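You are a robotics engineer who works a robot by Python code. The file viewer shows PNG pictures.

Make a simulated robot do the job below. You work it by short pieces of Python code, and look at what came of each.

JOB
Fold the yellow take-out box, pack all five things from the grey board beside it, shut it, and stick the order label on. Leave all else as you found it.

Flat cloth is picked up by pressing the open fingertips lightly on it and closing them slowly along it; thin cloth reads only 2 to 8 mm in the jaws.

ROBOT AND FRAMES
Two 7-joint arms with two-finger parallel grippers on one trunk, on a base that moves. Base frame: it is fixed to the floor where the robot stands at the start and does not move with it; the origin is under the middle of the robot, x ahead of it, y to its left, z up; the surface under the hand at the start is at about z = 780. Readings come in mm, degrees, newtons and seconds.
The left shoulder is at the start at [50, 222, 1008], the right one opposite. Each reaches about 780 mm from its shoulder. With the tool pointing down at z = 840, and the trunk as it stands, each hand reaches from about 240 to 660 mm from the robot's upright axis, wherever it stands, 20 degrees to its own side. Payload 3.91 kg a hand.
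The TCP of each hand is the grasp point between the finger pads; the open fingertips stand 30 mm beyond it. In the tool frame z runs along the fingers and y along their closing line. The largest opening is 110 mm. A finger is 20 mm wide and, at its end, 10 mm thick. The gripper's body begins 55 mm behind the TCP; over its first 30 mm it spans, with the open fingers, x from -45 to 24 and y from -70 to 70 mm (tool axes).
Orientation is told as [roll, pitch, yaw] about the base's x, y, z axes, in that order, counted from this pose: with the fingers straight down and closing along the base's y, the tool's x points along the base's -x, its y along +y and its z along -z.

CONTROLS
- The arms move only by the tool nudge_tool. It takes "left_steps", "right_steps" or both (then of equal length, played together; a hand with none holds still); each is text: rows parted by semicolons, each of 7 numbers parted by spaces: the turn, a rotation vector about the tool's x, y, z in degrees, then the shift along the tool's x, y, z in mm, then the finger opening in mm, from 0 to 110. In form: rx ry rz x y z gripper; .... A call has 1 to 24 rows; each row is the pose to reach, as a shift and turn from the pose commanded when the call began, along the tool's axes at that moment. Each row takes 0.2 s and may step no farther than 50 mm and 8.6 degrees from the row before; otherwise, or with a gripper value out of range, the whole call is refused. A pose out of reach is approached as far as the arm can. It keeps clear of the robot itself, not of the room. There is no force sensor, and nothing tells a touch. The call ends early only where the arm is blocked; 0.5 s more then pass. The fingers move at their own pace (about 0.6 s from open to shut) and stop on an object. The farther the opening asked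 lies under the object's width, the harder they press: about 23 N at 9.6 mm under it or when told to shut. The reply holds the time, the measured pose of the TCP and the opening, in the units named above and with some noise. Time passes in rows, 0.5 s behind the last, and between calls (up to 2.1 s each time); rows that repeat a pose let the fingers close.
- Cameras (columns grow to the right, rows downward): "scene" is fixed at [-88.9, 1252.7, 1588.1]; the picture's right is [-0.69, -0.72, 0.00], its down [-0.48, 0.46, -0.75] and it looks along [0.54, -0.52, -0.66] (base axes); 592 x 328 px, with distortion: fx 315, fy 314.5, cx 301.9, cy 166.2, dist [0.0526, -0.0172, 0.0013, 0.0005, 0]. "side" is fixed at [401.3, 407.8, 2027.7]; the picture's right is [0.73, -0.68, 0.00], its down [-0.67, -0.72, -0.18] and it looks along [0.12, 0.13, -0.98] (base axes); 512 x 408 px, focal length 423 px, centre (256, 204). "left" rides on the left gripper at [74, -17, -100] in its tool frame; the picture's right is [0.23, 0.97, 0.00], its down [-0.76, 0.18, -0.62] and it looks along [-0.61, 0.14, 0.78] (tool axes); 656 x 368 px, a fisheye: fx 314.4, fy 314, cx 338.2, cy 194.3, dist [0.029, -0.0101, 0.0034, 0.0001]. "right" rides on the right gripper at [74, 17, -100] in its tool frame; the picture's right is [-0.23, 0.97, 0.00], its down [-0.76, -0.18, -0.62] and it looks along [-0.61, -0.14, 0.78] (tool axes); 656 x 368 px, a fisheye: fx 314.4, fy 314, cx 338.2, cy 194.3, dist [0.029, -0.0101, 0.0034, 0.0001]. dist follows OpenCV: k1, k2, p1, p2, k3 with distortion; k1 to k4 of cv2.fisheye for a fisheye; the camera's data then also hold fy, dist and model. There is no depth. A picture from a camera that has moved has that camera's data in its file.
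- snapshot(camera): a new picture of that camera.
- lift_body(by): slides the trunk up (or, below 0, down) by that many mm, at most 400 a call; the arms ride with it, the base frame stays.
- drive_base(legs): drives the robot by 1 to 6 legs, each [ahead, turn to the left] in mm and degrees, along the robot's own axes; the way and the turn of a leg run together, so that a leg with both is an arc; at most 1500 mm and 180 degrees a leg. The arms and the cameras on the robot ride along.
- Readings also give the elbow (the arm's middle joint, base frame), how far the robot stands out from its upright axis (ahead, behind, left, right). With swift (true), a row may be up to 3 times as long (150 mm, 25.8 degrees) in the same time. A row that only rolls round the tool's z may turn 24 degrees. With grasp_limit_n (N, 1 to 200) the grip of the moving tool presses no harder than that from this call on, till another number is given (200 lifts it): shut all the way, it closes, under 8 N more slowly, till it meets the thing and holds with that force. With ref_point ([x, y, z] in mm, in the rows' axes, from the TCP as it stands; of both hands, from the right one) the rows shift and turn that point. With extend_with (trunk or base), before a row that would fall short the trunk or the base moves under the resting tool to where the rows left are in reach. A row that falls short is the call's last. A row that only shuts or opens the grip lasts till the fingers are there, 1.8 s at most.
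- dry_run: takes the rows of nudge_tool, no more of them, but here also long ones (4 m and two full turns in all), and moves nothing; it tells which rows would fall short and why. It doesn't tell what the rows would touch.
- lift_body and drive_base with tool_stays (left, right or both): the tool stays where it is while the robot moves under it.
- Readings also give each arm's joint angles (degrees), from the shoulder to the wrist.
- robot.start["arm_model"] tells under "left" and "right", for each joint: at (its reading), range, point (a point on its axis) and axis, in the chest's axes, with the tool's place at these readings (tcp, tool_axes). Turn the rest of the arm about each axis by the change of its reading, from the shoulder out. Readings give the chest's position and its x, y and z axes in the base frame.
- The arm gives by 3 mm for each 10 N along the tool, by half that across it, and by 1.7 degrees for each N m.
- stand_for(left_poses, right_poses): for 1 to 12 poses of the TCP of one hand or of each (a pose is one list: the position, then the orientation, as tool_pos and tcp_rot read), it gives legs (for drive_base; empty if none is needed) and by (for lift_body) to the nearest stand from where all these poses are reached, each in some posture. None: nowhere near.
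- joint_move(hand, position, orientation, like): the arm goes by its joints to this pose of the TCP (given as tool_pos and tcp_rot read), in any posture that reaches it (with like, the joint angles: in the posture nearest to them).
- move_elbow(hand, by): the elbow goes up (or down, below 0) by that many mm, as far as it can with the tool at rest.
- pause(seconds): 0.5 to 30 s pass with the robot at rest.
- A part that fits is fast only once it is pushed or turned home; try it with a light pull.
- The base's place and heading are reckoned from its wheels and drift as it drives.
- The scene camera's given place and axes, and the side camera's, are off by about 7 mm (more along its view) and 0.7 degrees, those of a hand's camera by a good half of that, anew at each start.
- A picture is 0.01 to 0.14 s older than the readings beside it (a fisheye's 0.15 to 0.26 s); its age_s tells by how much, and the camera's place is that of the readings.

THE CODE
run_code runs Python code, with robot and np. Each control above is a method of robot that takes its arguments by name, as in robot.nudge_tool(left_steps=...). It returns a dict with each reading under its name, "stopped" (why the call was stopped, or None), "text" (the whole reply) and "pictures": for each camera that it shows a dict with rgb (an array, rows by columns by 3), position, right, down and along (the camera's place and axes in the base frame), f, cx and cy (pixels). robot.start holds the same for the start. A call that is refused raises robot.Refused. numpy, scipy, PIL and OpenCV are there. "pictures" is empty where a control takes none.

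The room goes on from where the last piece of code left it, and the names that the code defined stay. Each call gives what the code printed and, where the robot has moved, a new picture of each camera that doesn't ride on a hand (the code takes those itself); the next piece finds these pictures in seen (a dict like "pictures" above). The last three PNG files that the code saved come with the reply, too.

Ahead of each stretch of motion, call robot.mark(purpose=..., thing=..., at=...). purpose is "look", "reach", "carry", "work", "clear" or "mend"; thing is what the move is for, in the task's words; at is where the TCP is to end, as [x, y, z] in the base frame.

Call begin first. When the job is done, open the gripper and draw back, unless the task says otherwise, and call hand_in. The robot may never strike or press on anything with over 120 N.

Request:
begin()

```text
The code runs in /workdir/runs/start0.
time_s: 0.0
left_tool_pos: [326.8, 284.9, 1079.3]
left_tcp_rot: [0.1, -0.1, 0.1]
left_opening: 110.2
left_joint angles: [-9.7, 129.2, 40.8, 105.4, -44.7, 101.1, -142.0]
left_elbow: [99.7, 444.1, 1202.6]
right_tool_pos: [403.0, -7.3, 995.8]
right_tcp_rot: [0.1, -0.1, 0.0]
right_opening: 109.9
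right_joint angles: [108.5, 13.7, -79.3, 87.6, -72.1, 105.2, -102.0]
right_elbow: [325.2, -273.3, 1103.4]
trunk travel left (down, up): [-250.0, 232.0]
robot x, y, heading: [-2.8, 2.0, 0.2]
stands out: [448.0, 293.0, 519.0, 335.0]
chest position: [1.0, -0.4, 1007.4]
chest axes: [[1.0, 0.0, 0.0], [0.0, 1.0, 0.0], [0.0, 0.0, 1.0]]
at 0 s; pictures: scene, side
```

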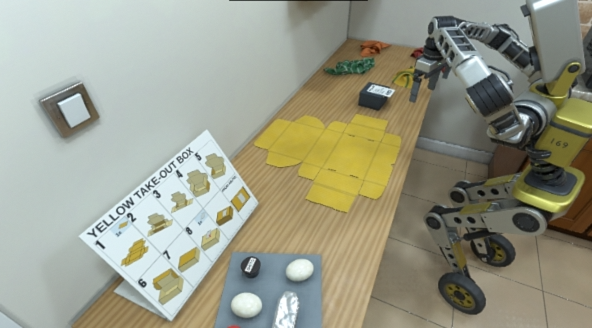

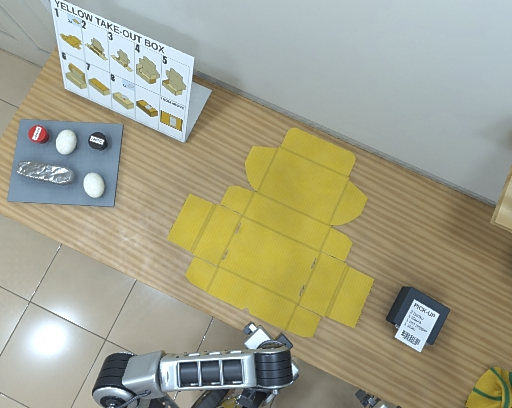

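```python
import numpy as np, cv2
from PIL import Image
print(robot.start.keys())
for k,v in robot.start.items():
    if k not in ('pictures',): print(k, v)
S={}
for c in ['scene','side','left','right']:
    r=robot.snapshot(camera=c)
    p=r['pictures'][c]; S[c]=p
    print(c,{k:v for k,v in p.items() if k!='rgb'})
def up(a,s): return cv2.resize(a,None,fx=s,fy=s,interpolation=cv2.INTER_CUBIC)
Image.fromarray(up(S['side']['rgb'],3)).save('side.png')
Image.fromarray(up(S['left']['rgb'],2)).save('left.png')
Image.fromarray(up(S['right']['rgb'],2)).save('right.png')
```

```text
dict_keys(['stopped', 'text', 'time_s', 'left_tool_pos', 'left_tcp_rot', 'left_opening', 'left_joint angles', 'left_elbow', 'right_tool_pos', 'right_tcp_rot', 'right_opening', 'right_joint angles', 'right_elbow', 'trunk travel left (down, up)', 'robot x, y, heading', 'stands out', 'chest position', 'chest axes', 'pictures', 'arm_model'])
stopped None
text time_s: 0.0
left_tool_pos: [326.8, 284.9, 1079.3]
left_tcp_rot: [0.1, -0.1, 0.1]
left_opening: 110.2
left_joint angles: [-9.7, 129.2, 40.8, 105.4, -44.7, 101.1, -142.0]
left_elbow: [99.7, 444.1, 1202.6]
right_tool_pos: [403.0, -7.3, 995.8]
right_tcp_rot: [0.1, -0.1, 0.0]
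right_opening: 109.9
right_joint angles: [108.5, 13.7, -79.3, 87.6, -72.1, 105.2, -102.0]
right_elbow: [325.2, -273.3, 1103.4]
trunk travel left (down, up): [-250.0, 232.0]
robot x, y, heading: [-2.8, 2.0, 0.2]
stands out: [448.0, 293.0, 519.0, 335.0]
chest position: [1.0, -0.4, 1007.4]
chest axes: [[1.0, 0.0, 0.0], [0.0, 1.0, 0.0], [0.0, 0.0, 1.0]]
time_s 0.0
left_tool_pos [326.8, 284.9, 1079.3]
left_tcp_rot [0.1, -0.1, 0.1]
left_opening 110.2
left_joint angles [-9.7, 129.2, 40.8, 105.4, -44.7, 101.1, -142.0]
left_elbow [99.7, 444.1, 1202.6]
right_tool_pos [403.0, -7.3, 995.8]
right_tcp_rot [0.1, -0.1, 0.0]
right_opening 109.9
right_joint angles [108.5, 13.7, -79.3, 87.6, -72.1, 105.2, -102.0]
right_elbow [325.2, -273.3, 1103.4]
trunk travel left (down, up) [-250.0, 232.0]
robot x, y, heading [-2.8, 2.0, 0.2]
stands out [448.0, 293.0, 519.0, 335.0]
chest position [1.0, -0.4, 1007.4]
chest axes [[1.0, 0.0, 0.0], [0.0, 1.0, 0.0], [0.0, 0.0, 1.0]]
arm_model {'left': {'at': [-9.69, 129.15, 40.76, 105.42, -44.66, 101.08, -142.04], 'range': [[-66.0, 170.0], [-23.0, 147.0], [-147.0, 147.0], [2.0, 144.0], [-164.0, 164.0], [-115.0, 115.0], [-172.0, 172.0]], 'point': [[50.0, 157.8, 0.0], [50.0, 222.2, 0.0], [59.5, 291.5, 55.6], [98.3, 444.8, 192.6], [176.0, 401.9, 224.4], [327.5, 283.7, 262.2], [327.6, 283.7, 207.2]], 'axis': [[0.0, -1.0, 0.0], [0.9857, 0.0, -0.1683], [-0.1062, -0.7755, -0.6224], [0.5448, 0.4782, -0.6889], [-0.7737, 0.6035, -0.1929], [0.6149, 0.7886, 0.0012], [-0.0013, -0.0005, 1.0]], 'slides': [False, False, False, False, False, False, False], 'tcp': [327.8, 283.8, 72.2], 'tool_axes': [[-1.0, -0.0003, -0.0013], [-0.0003, 1.0, 0.0005], [0.0013, 0.0005, -1.0]]}, 'right': {'at': [108.5, 13.68, -79.28, 87.56, -72.05, 105.25, -101.99], 'range': [[-66.0, 170.0], [-23.0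, 147.0], [-147.0, 147.0], [2.0, 144.0], [-164.0, 164.0], [-115.0, 115.0], [-172.0, 172.0]], 'point': [[50.0, -157.8, 0.0], [50.0, -222.2, 0.0], [132.3, -243.4, 27.5], [327.4, -273.5, 96.8], [364.2, -192.1, 126.9], [403.4, -7.2, 178.4], [403.4, -7.2, 123.4]], 'axis': [[0.0, -1.0, 0.0], [0.3173, 0.0, -0.9483], [0.9214, -0.2365, 0.3083], [-0.3535, -0.1807, 0.9178], [0.2003, 0.9438, 0.263], [-0.9782, 0.2076, -0.0001], [0.0001, -0.0001, -1.0]], 'slides': [False, False, False, False, False, False, False], 'tcp': [403.4, -7.3, -11.6], 'tool_axes': [[-1.0, -0.0001, -0.0001], [-0.0001, 1.0, -0.0001], [0.0001, -0.0001, -1.0]]}}
scene {'position': array([ -88.9, 1252.7, 1588.1]), 'right': array([-0.6932, -0.7208,  0.    ]), 'down': array([-0.4761,  0.4579, -0.7508]), 'along': array([ 0.5412, -0.5204, -0.6606]), 'f': 315.0, 'cx': 301.9, 'cy': 166.2, 'fy': 314.5, 'dist': array([ 0.0526, -0.0172,  0.0013,  0.0005,  0.    ]), 'model': 'radial', 'age_s': 0.014}
side {'position': array([ 401.3,  407.8, 2027.7]), 'right': array([ 0.7312, -0.6822,  0.    ]), 'down': array([-0.6712, -0.7194, -0.1788]), 'along': array([ 0.122 ,  0.1308, -0.9839]), 'f': 422.7, 'cx': 256.0, 'cy': 204.0, 'age_s': 0.025}
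left {'position': array([ 255.4,  265.9, 1181.4]), 'right': array([-2.275e-01,  9.738e-01, -3.000e-04]), 'down': array([0.7614, 0.1781, 0.6233]), 'along': array([ 0.607 ,  0.1415, -0.782 ]), 'f': 314.4, 'cx': 338.2, 'cy': 194.3, 'fy': 314.0, 'dist': array([ 0.029 , -0.0101,  0.0034,  0.0001]), 'model': 'fisheye', 'age_s': 0.244}
right {'position': array([ 330.5,    9.4, 1096.8]), 'right': array([ 0.2272,  0.9739, -0.    ]), 'down': array([ 0.7611, -0.1775,  0.624 ]), 'along': array([ 0.6076, -0.1418, -0.7815]), 'f': 314.4, 'cx': 338.2, 'cy': 194.3, 'fy': 314.0, 'dist': array([ 0.029 , -0.0101,  0.0034,  0.0001]), 'model': 'fisheye', 'age_s': 0.169}
at 0 s; pictures: side.png, left.png, right.png
```

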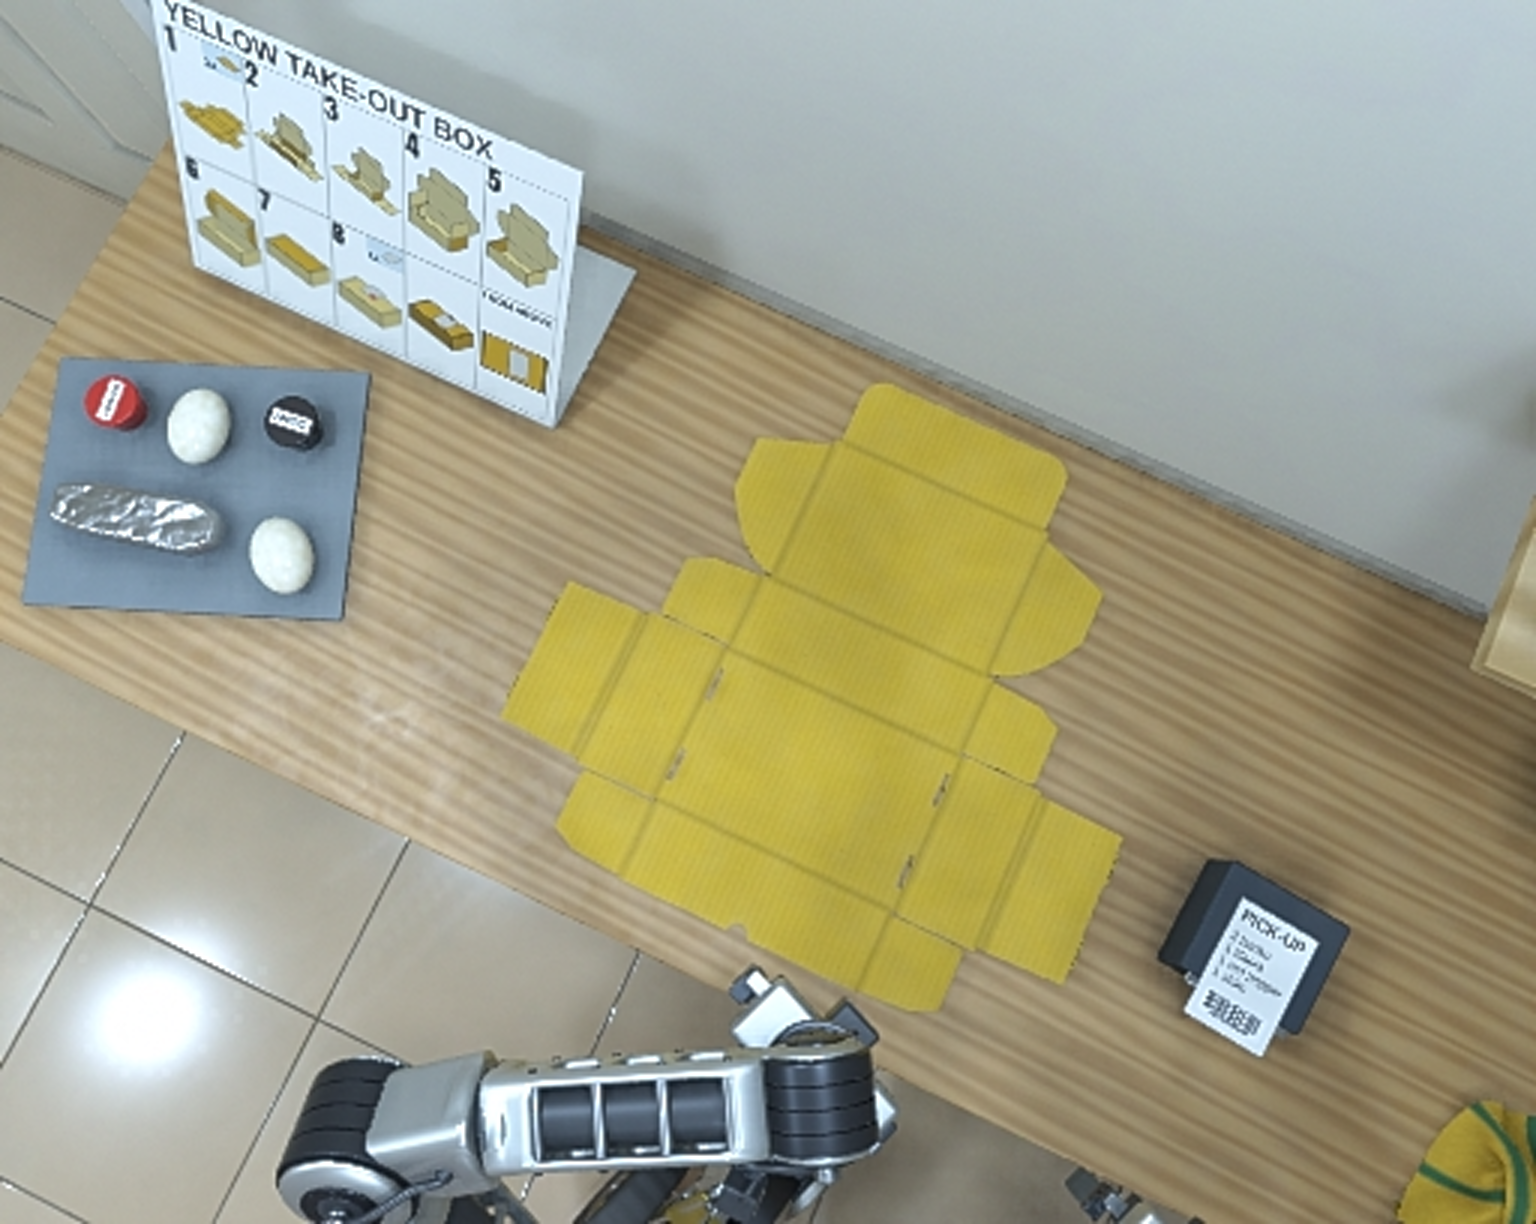

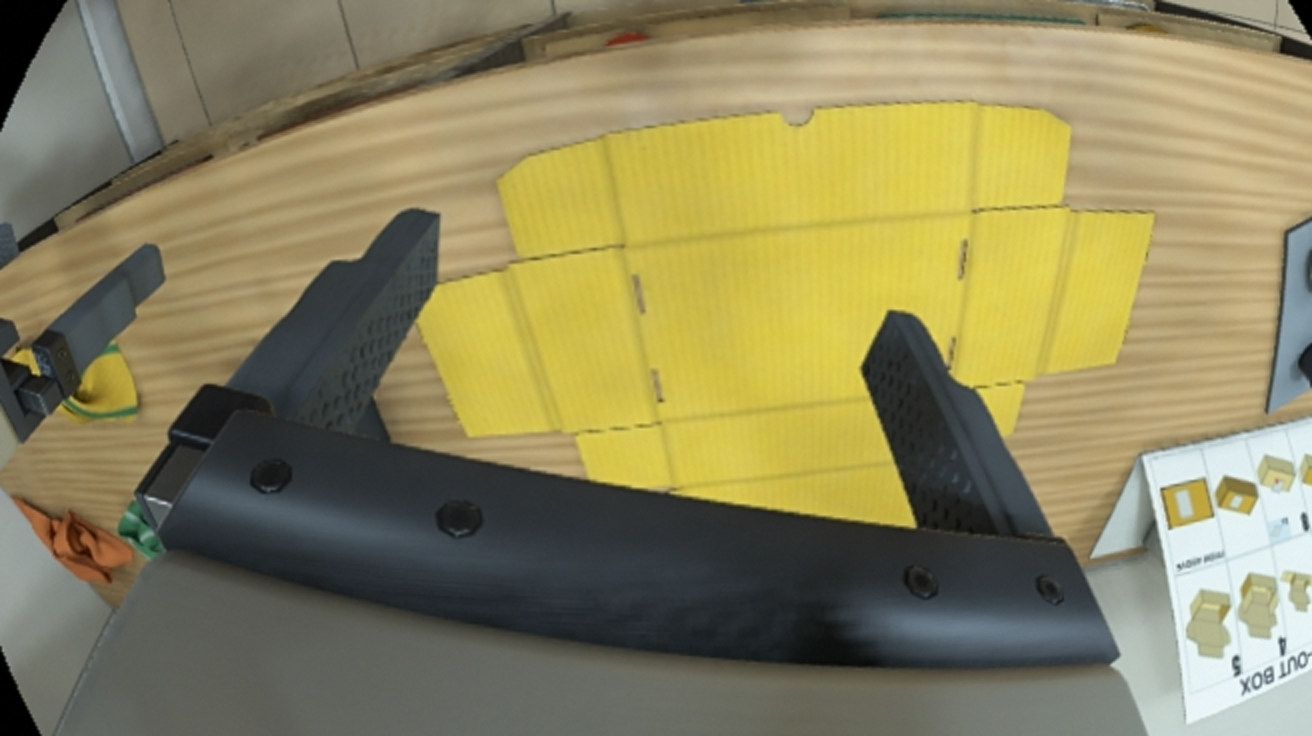

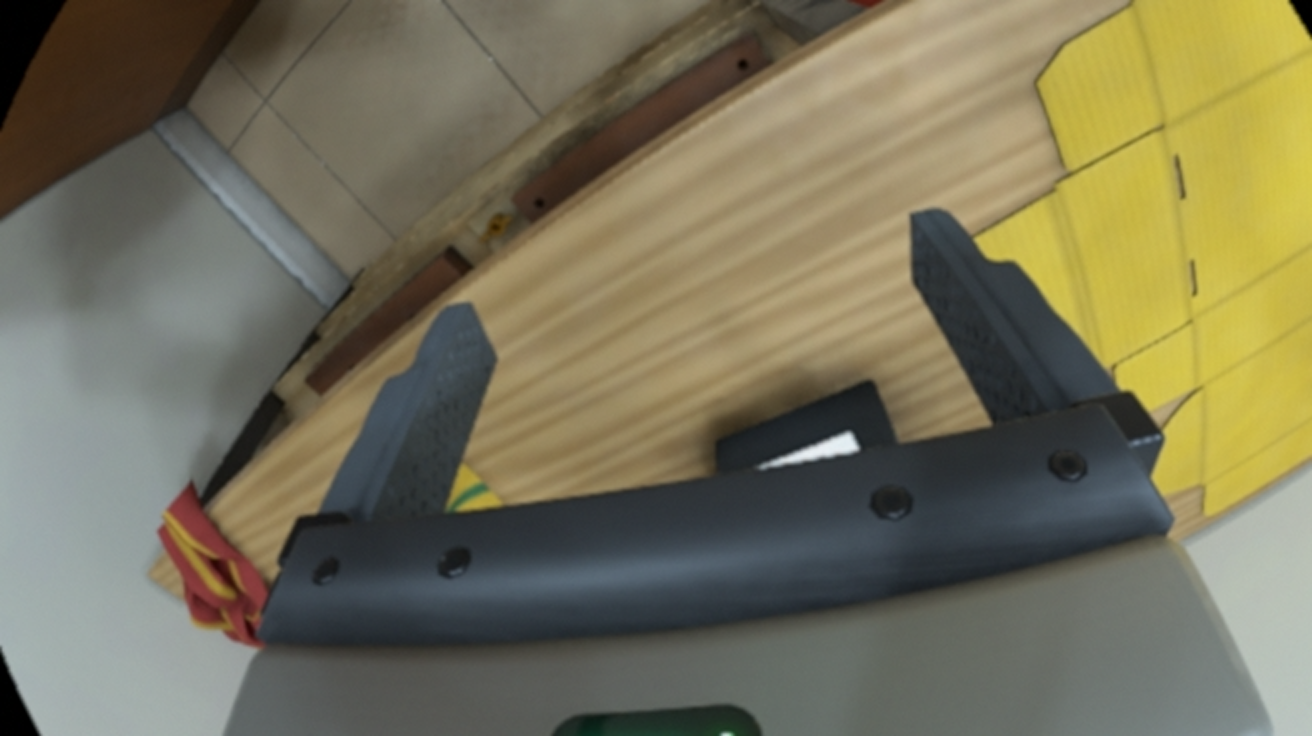

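```python
def avg(c,n=8):
    a=[robot.snapshot(camera=c)['pictures'][c] for i in range(n)]
    p=dict(a[0]); p['rgb']=np.mean([x['rgb'].astype(float) for x in a],0).round().astype(np.uint8); return p
A={c:avg(c) for c in ['scene','side','left','right']}
def save(n,a): Image.fromarray(a).save(n)
def lz(a,s): return cv2.resize(a,None,fx=s,fy=s,interpolation=cv2.INTER_LANCZOS4)
save('a.png',lz(A['scene']['rgb'][120:328,70:280],6))
save('b.png',lz(A['side']['rgb'][0:150,40:220],8))
save('c.png',lz(A['scene']['rgb'],2.6))
```

```text
at 0 s; pictures: a.png, b.png, c.png
```

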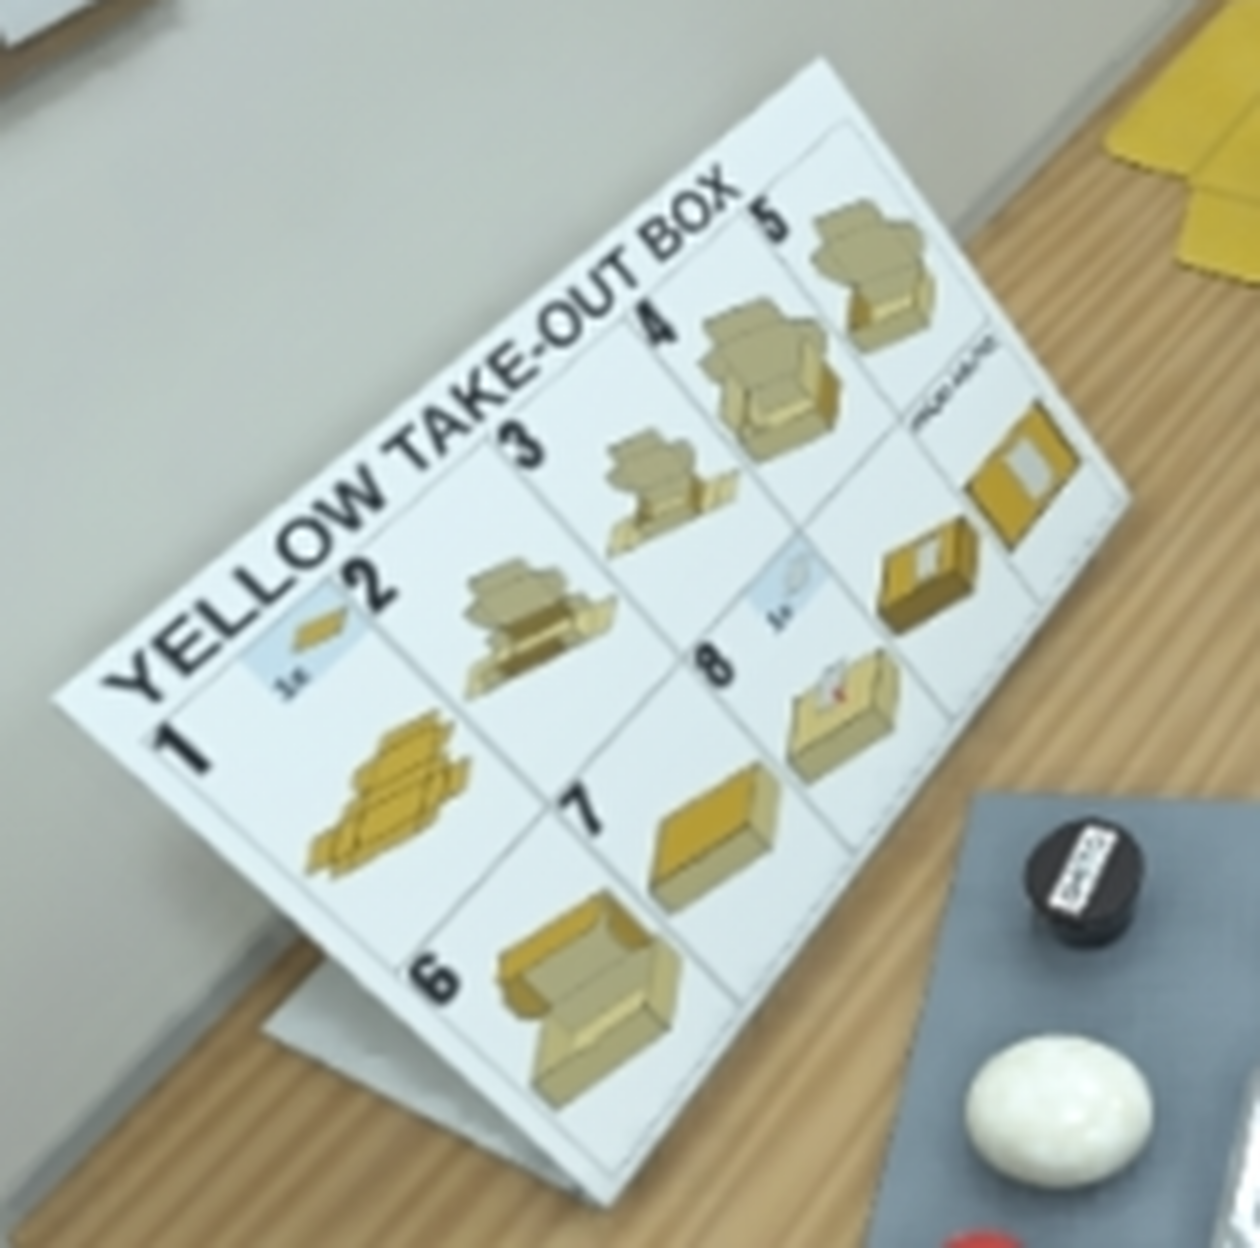

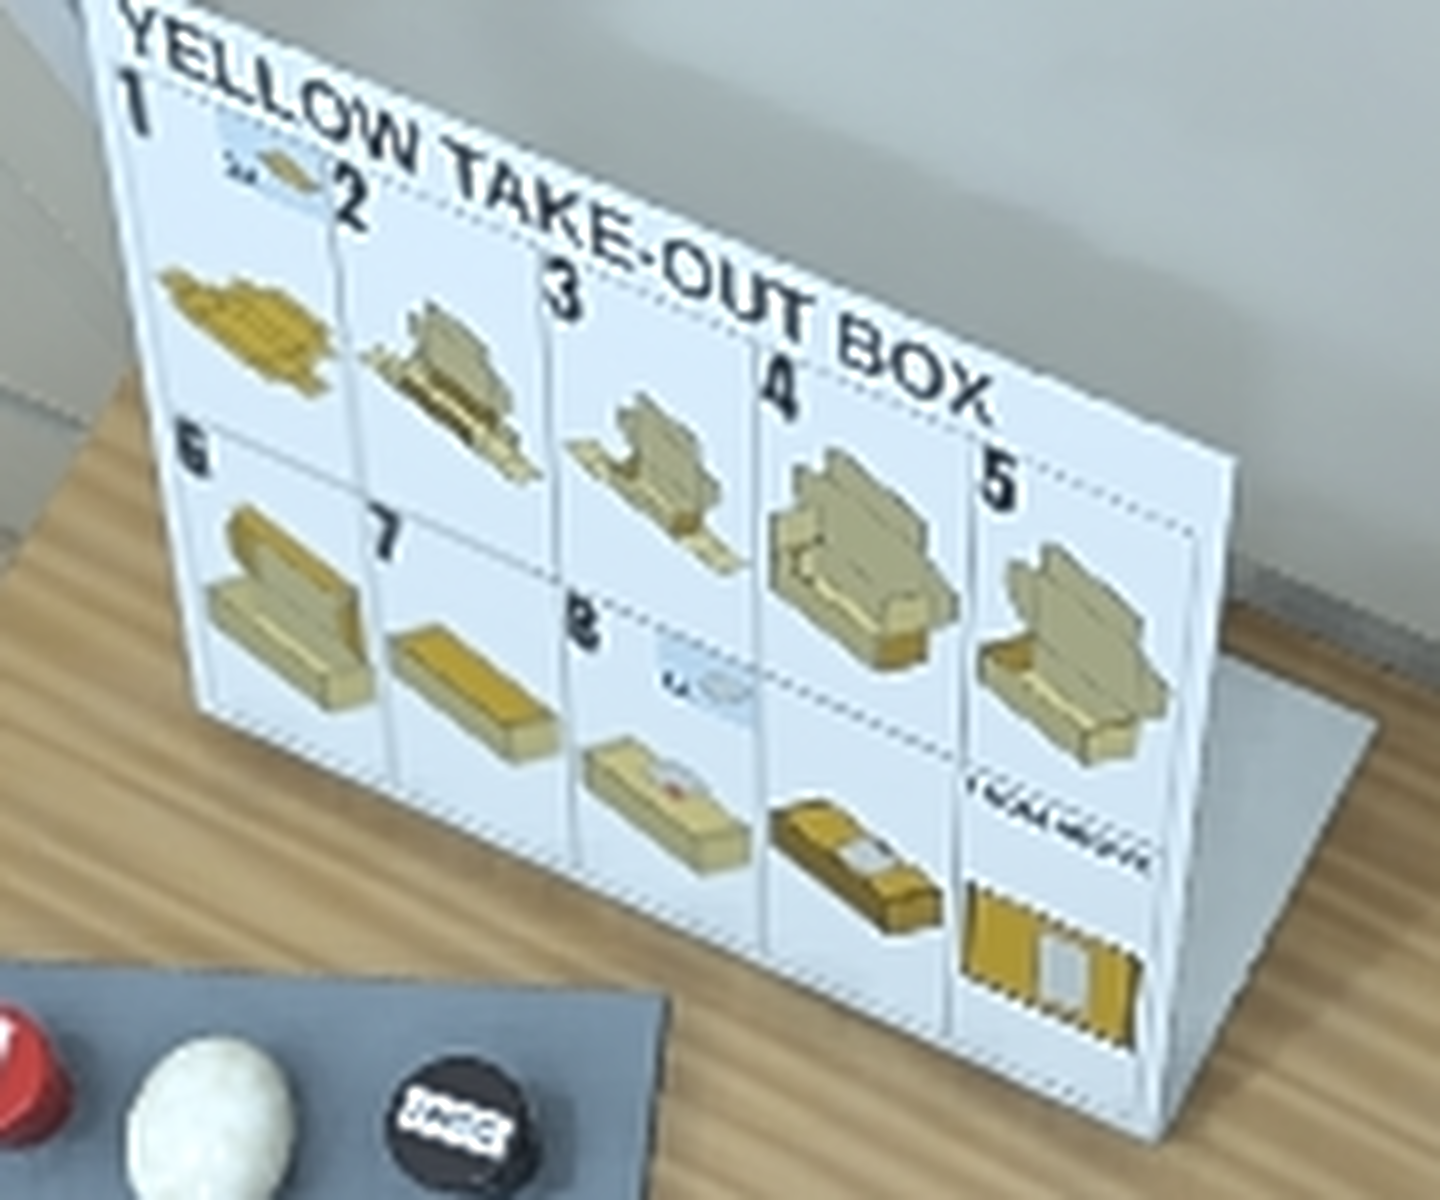

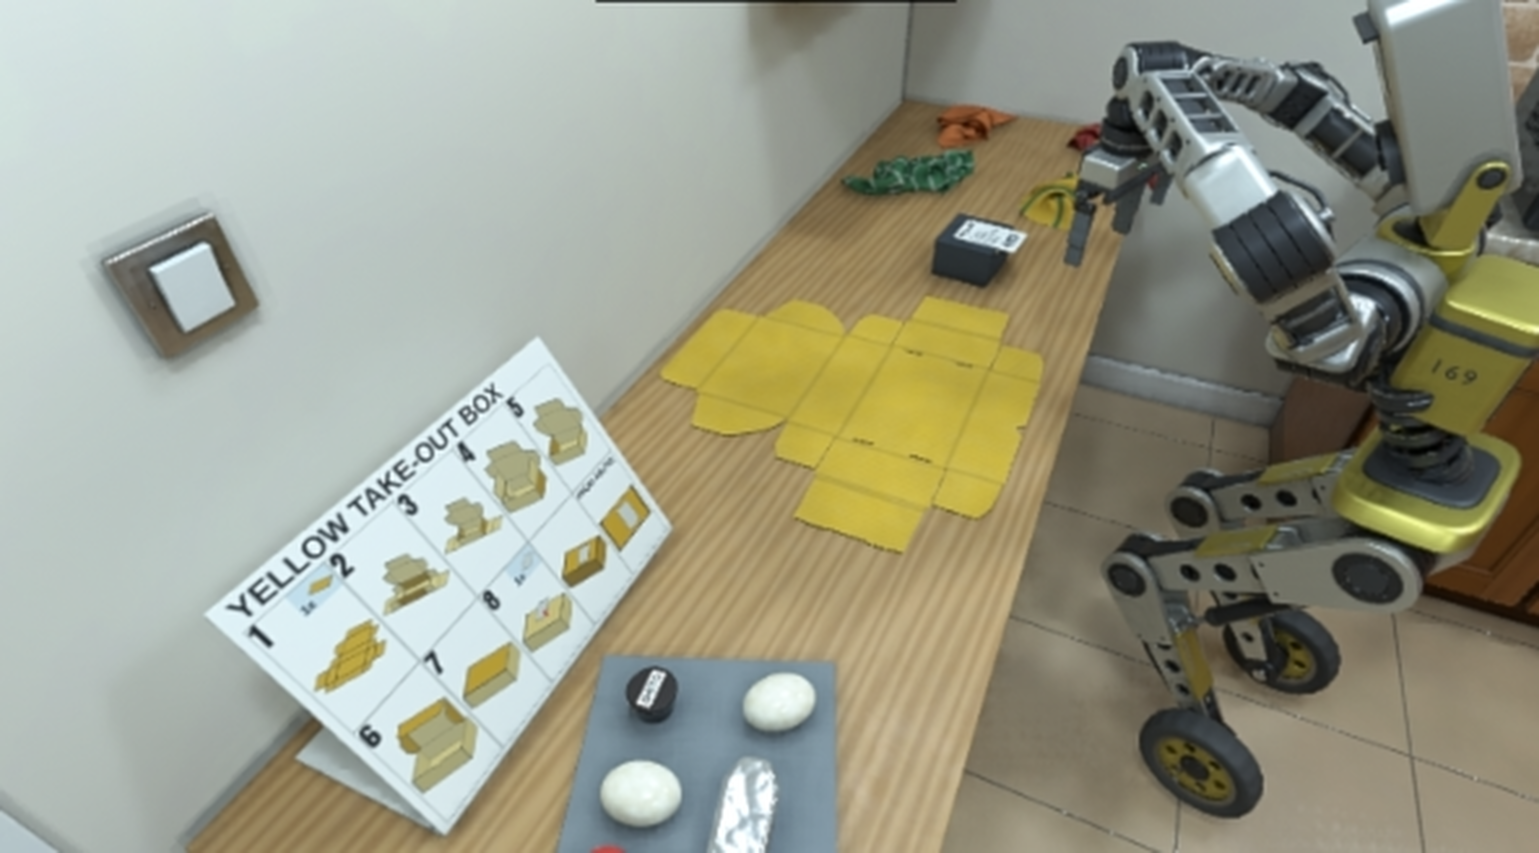

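```python
from scipy.spatial.transform import Rotation as Rot
from scipy.optimize import least_squares
def camR(p): return np.array([p['right'],p['down'],p['along']],float)
def proj(p,P):
    P=np.atleast_2d(np.asarray(P,float)); R=camR(p); q=(P-p['position'])@R.T
    fx=p['f']; fy=p.get('fy',fx); m=p.get('model')
    if m=='fisheye':
        r=np.hypot(q[:,0],q[:,1]); th=np.arctan2(r,q[:,2]); k=p['dist']
        td=th*(1+k[0]*th**2+k[1]*th**4+k[2]*th**6+k[3]*th**8); s=td/np.maximum(r,1e-9)
        x=q[:,0]*s;y=q[:,1]*s
    else:
        x=q[:,0]/q[:,2];y=q[:,1]/q[:,2]
        if m=='radial':
            k1,k2,p1,p2,k3=p['dist']; r2=x*x+y*y; g=1+k1*r2+k2*r2**2+k3*r2**3
            x,y=x*g+2*p1*x*y+p2*(r2+2*x*x), y*g+p1*(r2+2*y*y)+2*p2*x*y
    return np.c_[x*fx+p['cx'],y*fy+p['cy']]
def ray(p,uv):
    uv=np.atleast_2d(np.asarray(uv,float)); fx=p['f']; fy=p.get('fy',fx); m=p.get('model')
    x=(uv[:,0]-p['cx'])/fx; y=(uv[:,1]-p['cy'])/fy
    if m=='fisheye':
        td=np.hypot(x,y); th=td.copy(); k=p['dist']
        for i in range(20): th=td/(1+k[0]*th**2+k[1]*th**4+k[2]*th**6+k[3]*th**8)
        s=np.sin(th)/np.maximum(td,1e-9); d=np.c_[x*s,y*s,np.cos(th)]
    else:
        if m=='radial':
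            u=cv2.undistortPoints(np.c_[x,y].reshape(-1,1,2),np.eye(3),np.array(p['dist'])).reshape(-1,2); x,y=u.T
        d=np.c_[x,y,np.ones_like(x)]
    d=d@camR(p); return d/np.linalg.norm(d,axis=1,keepdims=True)
def onz(p,uv,z):
    d=ray(p,uv); t=(z-p['position'][2])/d[:,2]; return p['position']+d*t[:,None]
def tri(obs):
    Am=np.zeros((3,3));b=np.zeros(3)
    for p,uv in obs:
        d=ray(p,uv)[0]; M=np.eye(3)-np.outer(d,d); Am+=M;b+=M@p['position']
    X=np.linalg.solve(Am,b); return X,[np.round(proj(p,X)[0]-uv,1) for p,uv in obs]
def top(p,z,x0,x1,y0,y1,s=1.5,grid=50):
    xs=x1-np.arange(int((x1-x0)*s))/s; ys=y1-np.arange(int((y1-y0)*s))/s
    X,Y=np.meshgrid(xs,ys,indexing='ij'); uv=proj(p,np.c_[X.ravel(),Y.ravel(),np.full(X.size,z)]).reshape(*X.shape,2).astype(np.float32)
    im=cv2.remap(p['rgb'],uv[...,0],uv[...,1],cv2.INTER_CUBIC).copy()
    if grid:
        for x in range(int(np.ceil(x0/grid))*grid,int(x1),grid):
            r=int((x1-x)*s); im[r,::4]=(255,0,0); cv2.putText(im,str(x),(2,r-2),0,.4,(255,0,0),1)
        for y in range(int(np.ceil(y0/grid))*grid,int(y1),grid):
            c=min(int((y1-y)*s),im.shape[1]-1); im[::4,c]=(255,0,0); cv2.putText(im,str(y),(c+2,12),0,.4,(255,0,0),1)
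    return im
save('a.png',top(A['side'],780,150,1000,-150,1250,1.1))
save('b.png',top(A['scene'],780,150,1000,-150,1250,1.1))
save('c.png',top(A['left'],780,150,1000,-150,1250,1.1))
```

```text
Traceback (most recent call last):
  File "code3", line 47, in <module>
    save('a.png',top(A['side'],780,150,1000,-150,1250,1.1))
                 ~~~^^^^^^^^^^^^^^^^^^^^^^^^^^^^^^^^^^^^^^
  File "code3", line 43, in top
    r=int((x1-x)*s); im[r,::4]=(255,0,0); cv2.putText(im,str(x),(2,r-2),0,.4,(255,0,0),1)
                     ~~^^^^^^^
IndexError: index 935 is out of bounds for axis 0 with size 935
at 0 s; pictures: none, as the robot has not moved
```

```python
def top(p,z,x0,x1,y0,y1,s=1.5,grid=50):
    xs=x1-np.arange(int((x1-x0)*s))/s; ys=y1-np.arange(int((y1-y0)*s))/s
    X,Y=np.meshgrid(xs,ys,indexing='ij'); uv=proj(p,np.c_[X.ravel(),Y.ravel(),np.full(X.size,z)]).reshape(*X.shape,2).astype(np.float32)
    im=cv2.remap(p['rgb'],uv[...,0],uv[...,1],cv2.INTER_CUBIC).copy()
    if grid:
        for x in range(int(np.ceil(x0/grid))*grid,int(x1),grid):
            r=min(int((x1-x)*s),im.shape[0]-1); im[r,::5]=(255,0,0); cv2.putText(im,str(x),(2,r-2),0,.4,(255,0,0),1)
        for y in range(int(np.ceil(y0/grid))*grid,int(y1),grid):
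            c=min(int((y1-y)*s),im.shape[1]-1); im[::5,c]=(255,0,0); cv2.putText(im,str(y),(c+2,12),0,.4,(255,0,0),1)
    return im
save('a.png',top(A['side'],780,150,1000,-150,1250,1.1))
save('b.png',top(A['scene'],780,150,1000,-150,1250,1.1))
save('c.png',top(A['left'],780,150,1000,-150,1250,1.1))
```

```text
at 0 s; pictures: a.png, b.png, c.png
```

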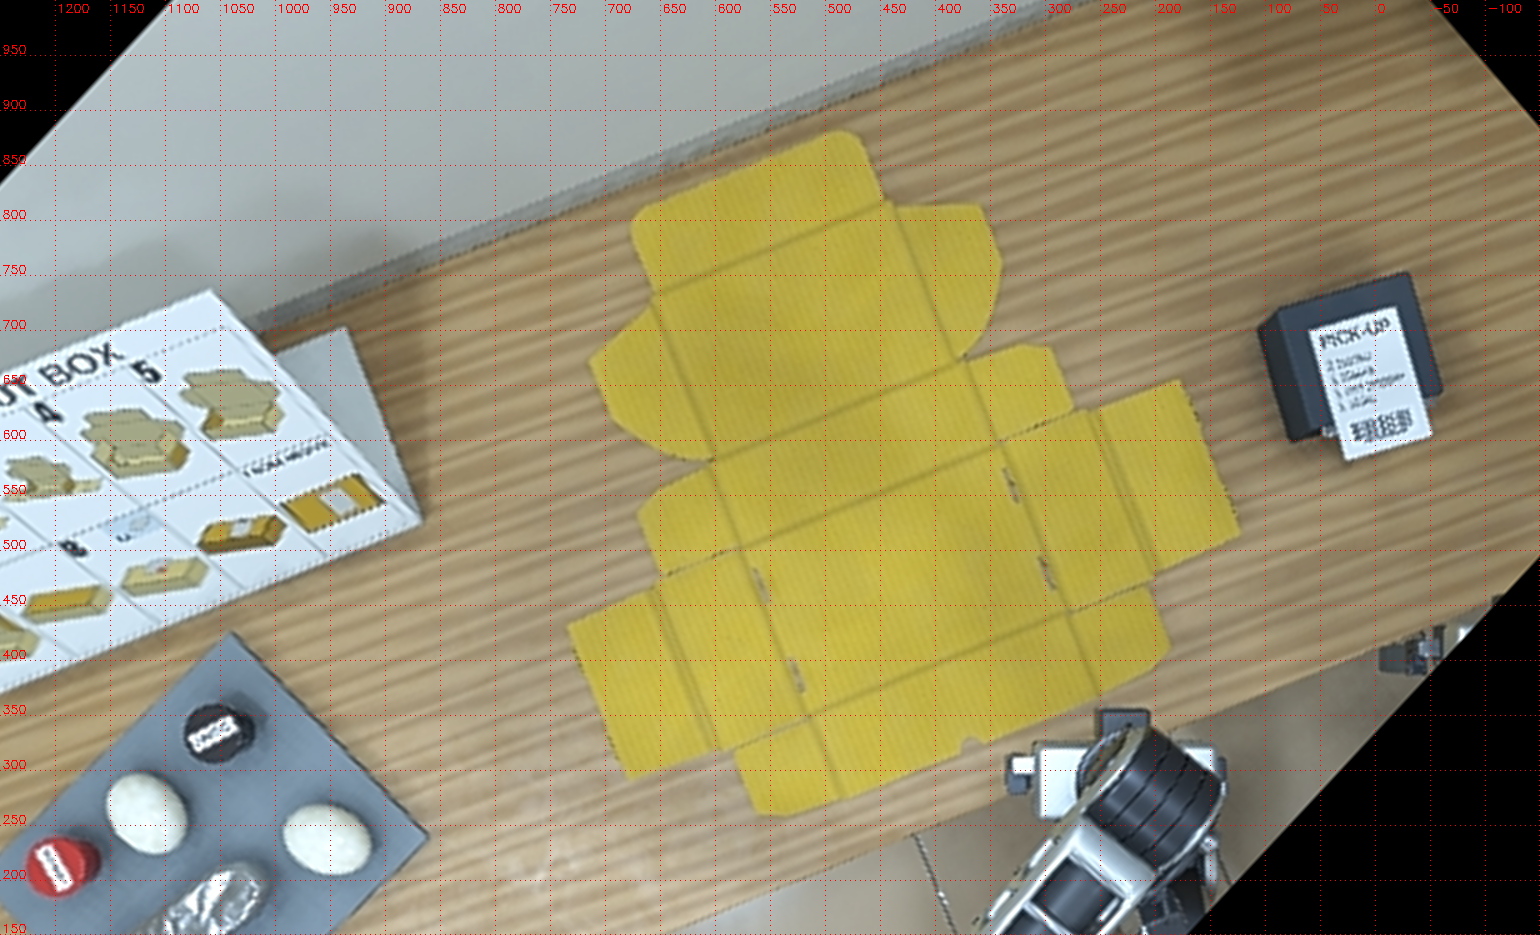

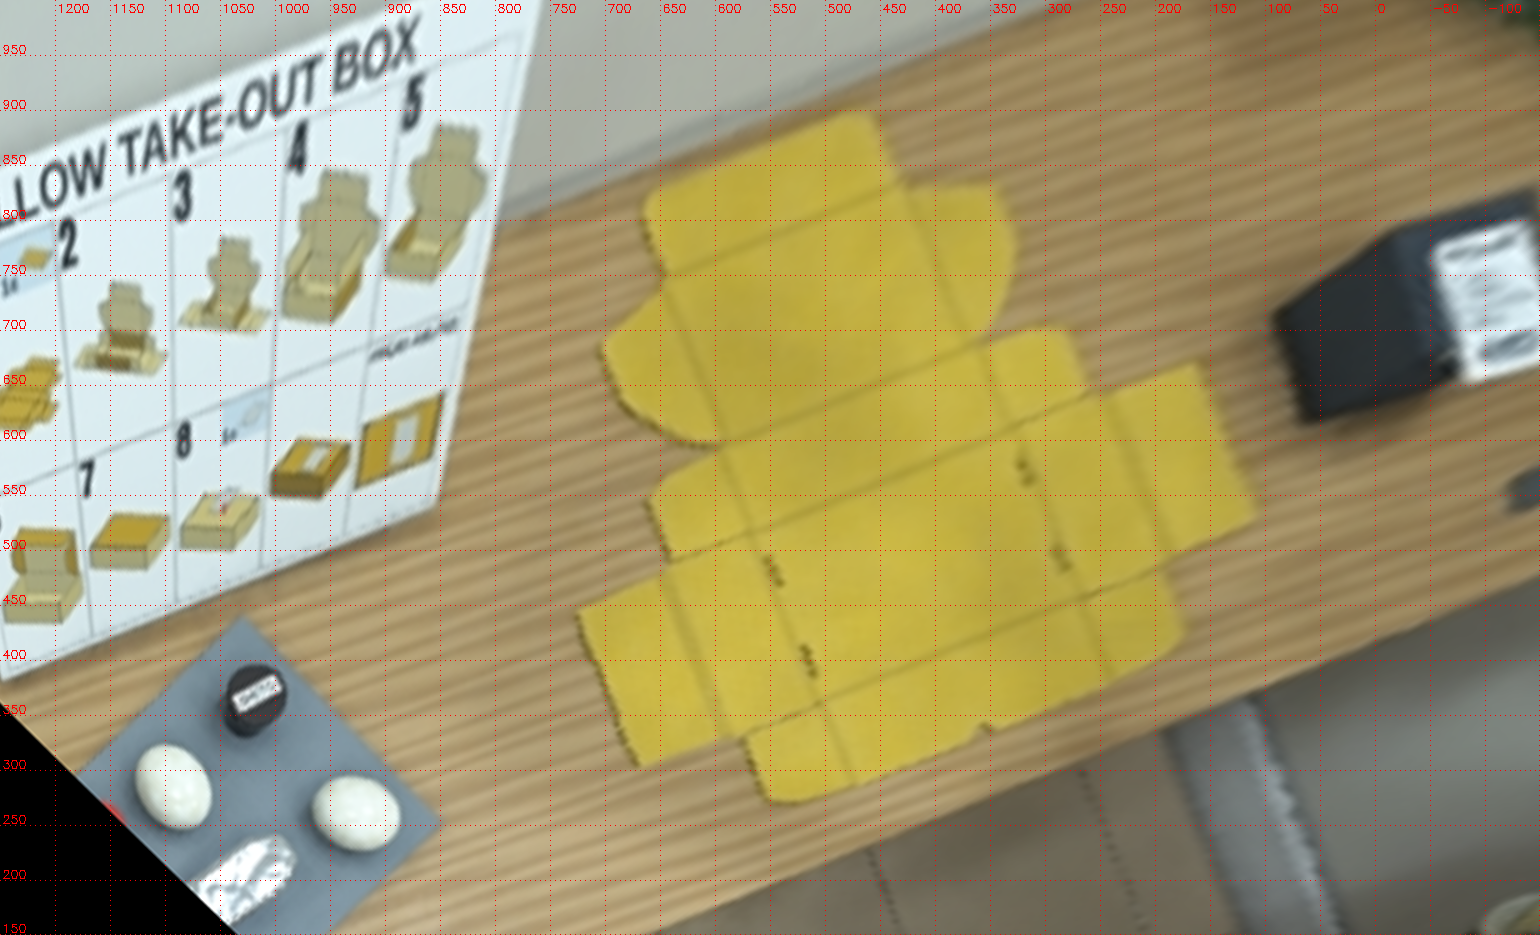

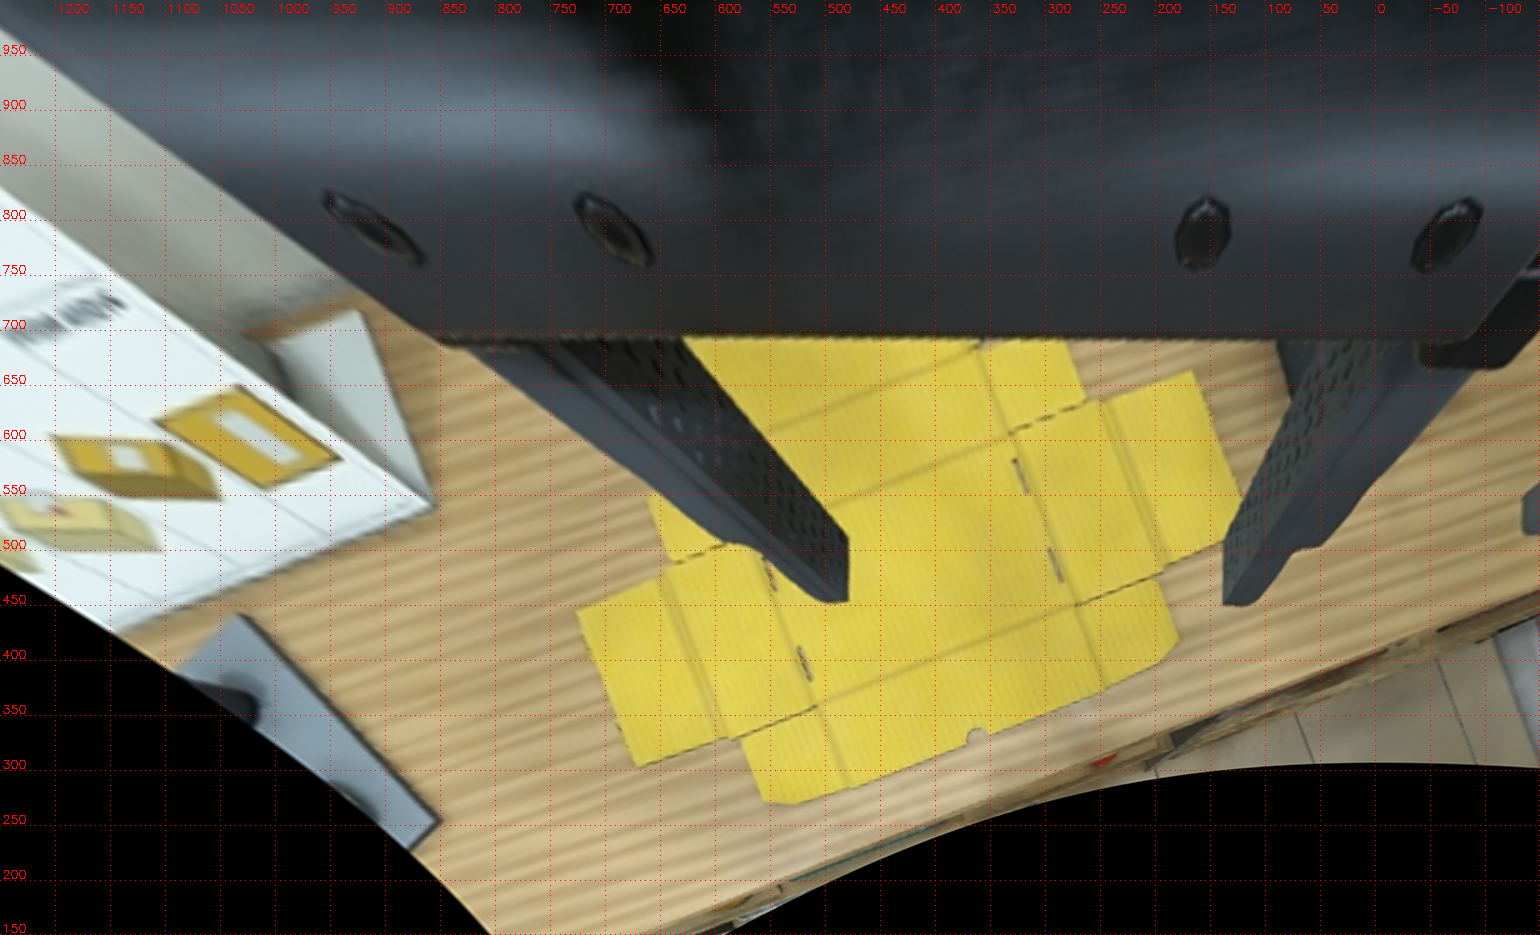

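```python
def topf(p,z,O,ang,u0,u1,v0,v1,s=2,grid=50):
    c,sn=np.cos(np.radians(ang)),np.sin(np.radians(ang))
    us=u1-np.arange(int((u1-u0)*s))/s; vs=v1-np.arange(int((v1-v0)*s))/s
    U,V=np.meshgrid(us,vs,indexing='ij'); X=O[0]+U*c-V*sn; Y=O[1]+U*sn+V*c
    uv=proj(p,np.c_[X.ravel(),Y.ravel(),np.full(X.size,z)]).reshape(*X.shape,2).astype(np.float32)
    im=cv2.remap(p['rgb'],uv[...,0],uv[...,1],cv2.INTER_CUBIC).copy()
    if grid:
        for x in range(int(np.ceil(u0/grid))*grid,int(u1),grid):
            r=min(int((u1-x)*s),im.shape[0]-1); im[r,::6]=(255,0,0); cv2.putText(im,str(x),(2,r-2),0,.45,(255,0,0),1)
        for y in range(int(np.ceil(v0/grid))*grid,int(v1),grid):
            cc=min(int((v1-y)*s),im.shape[1]-1); im[::6,cc]=(255,0,0); cv2.putText(im,str(y),(cc+2,12),0,.45,(255,0,0),1)
    return im
A={c:avg(c,16) for c in ['scene','side','left','right']}
save('a.png',topf(A['side'],782,(474,429),21.7,-230,450,-330,330,2))
save('b.png',topf(A['left'],782,(481,418),21.7,-230,250,-330,330,2.2))
save('c.png',lz(A['left']['rgb'][30:260,190:600],3.6))
```

```text
at 0 s; pictures: a.png, b.png, c.png
```

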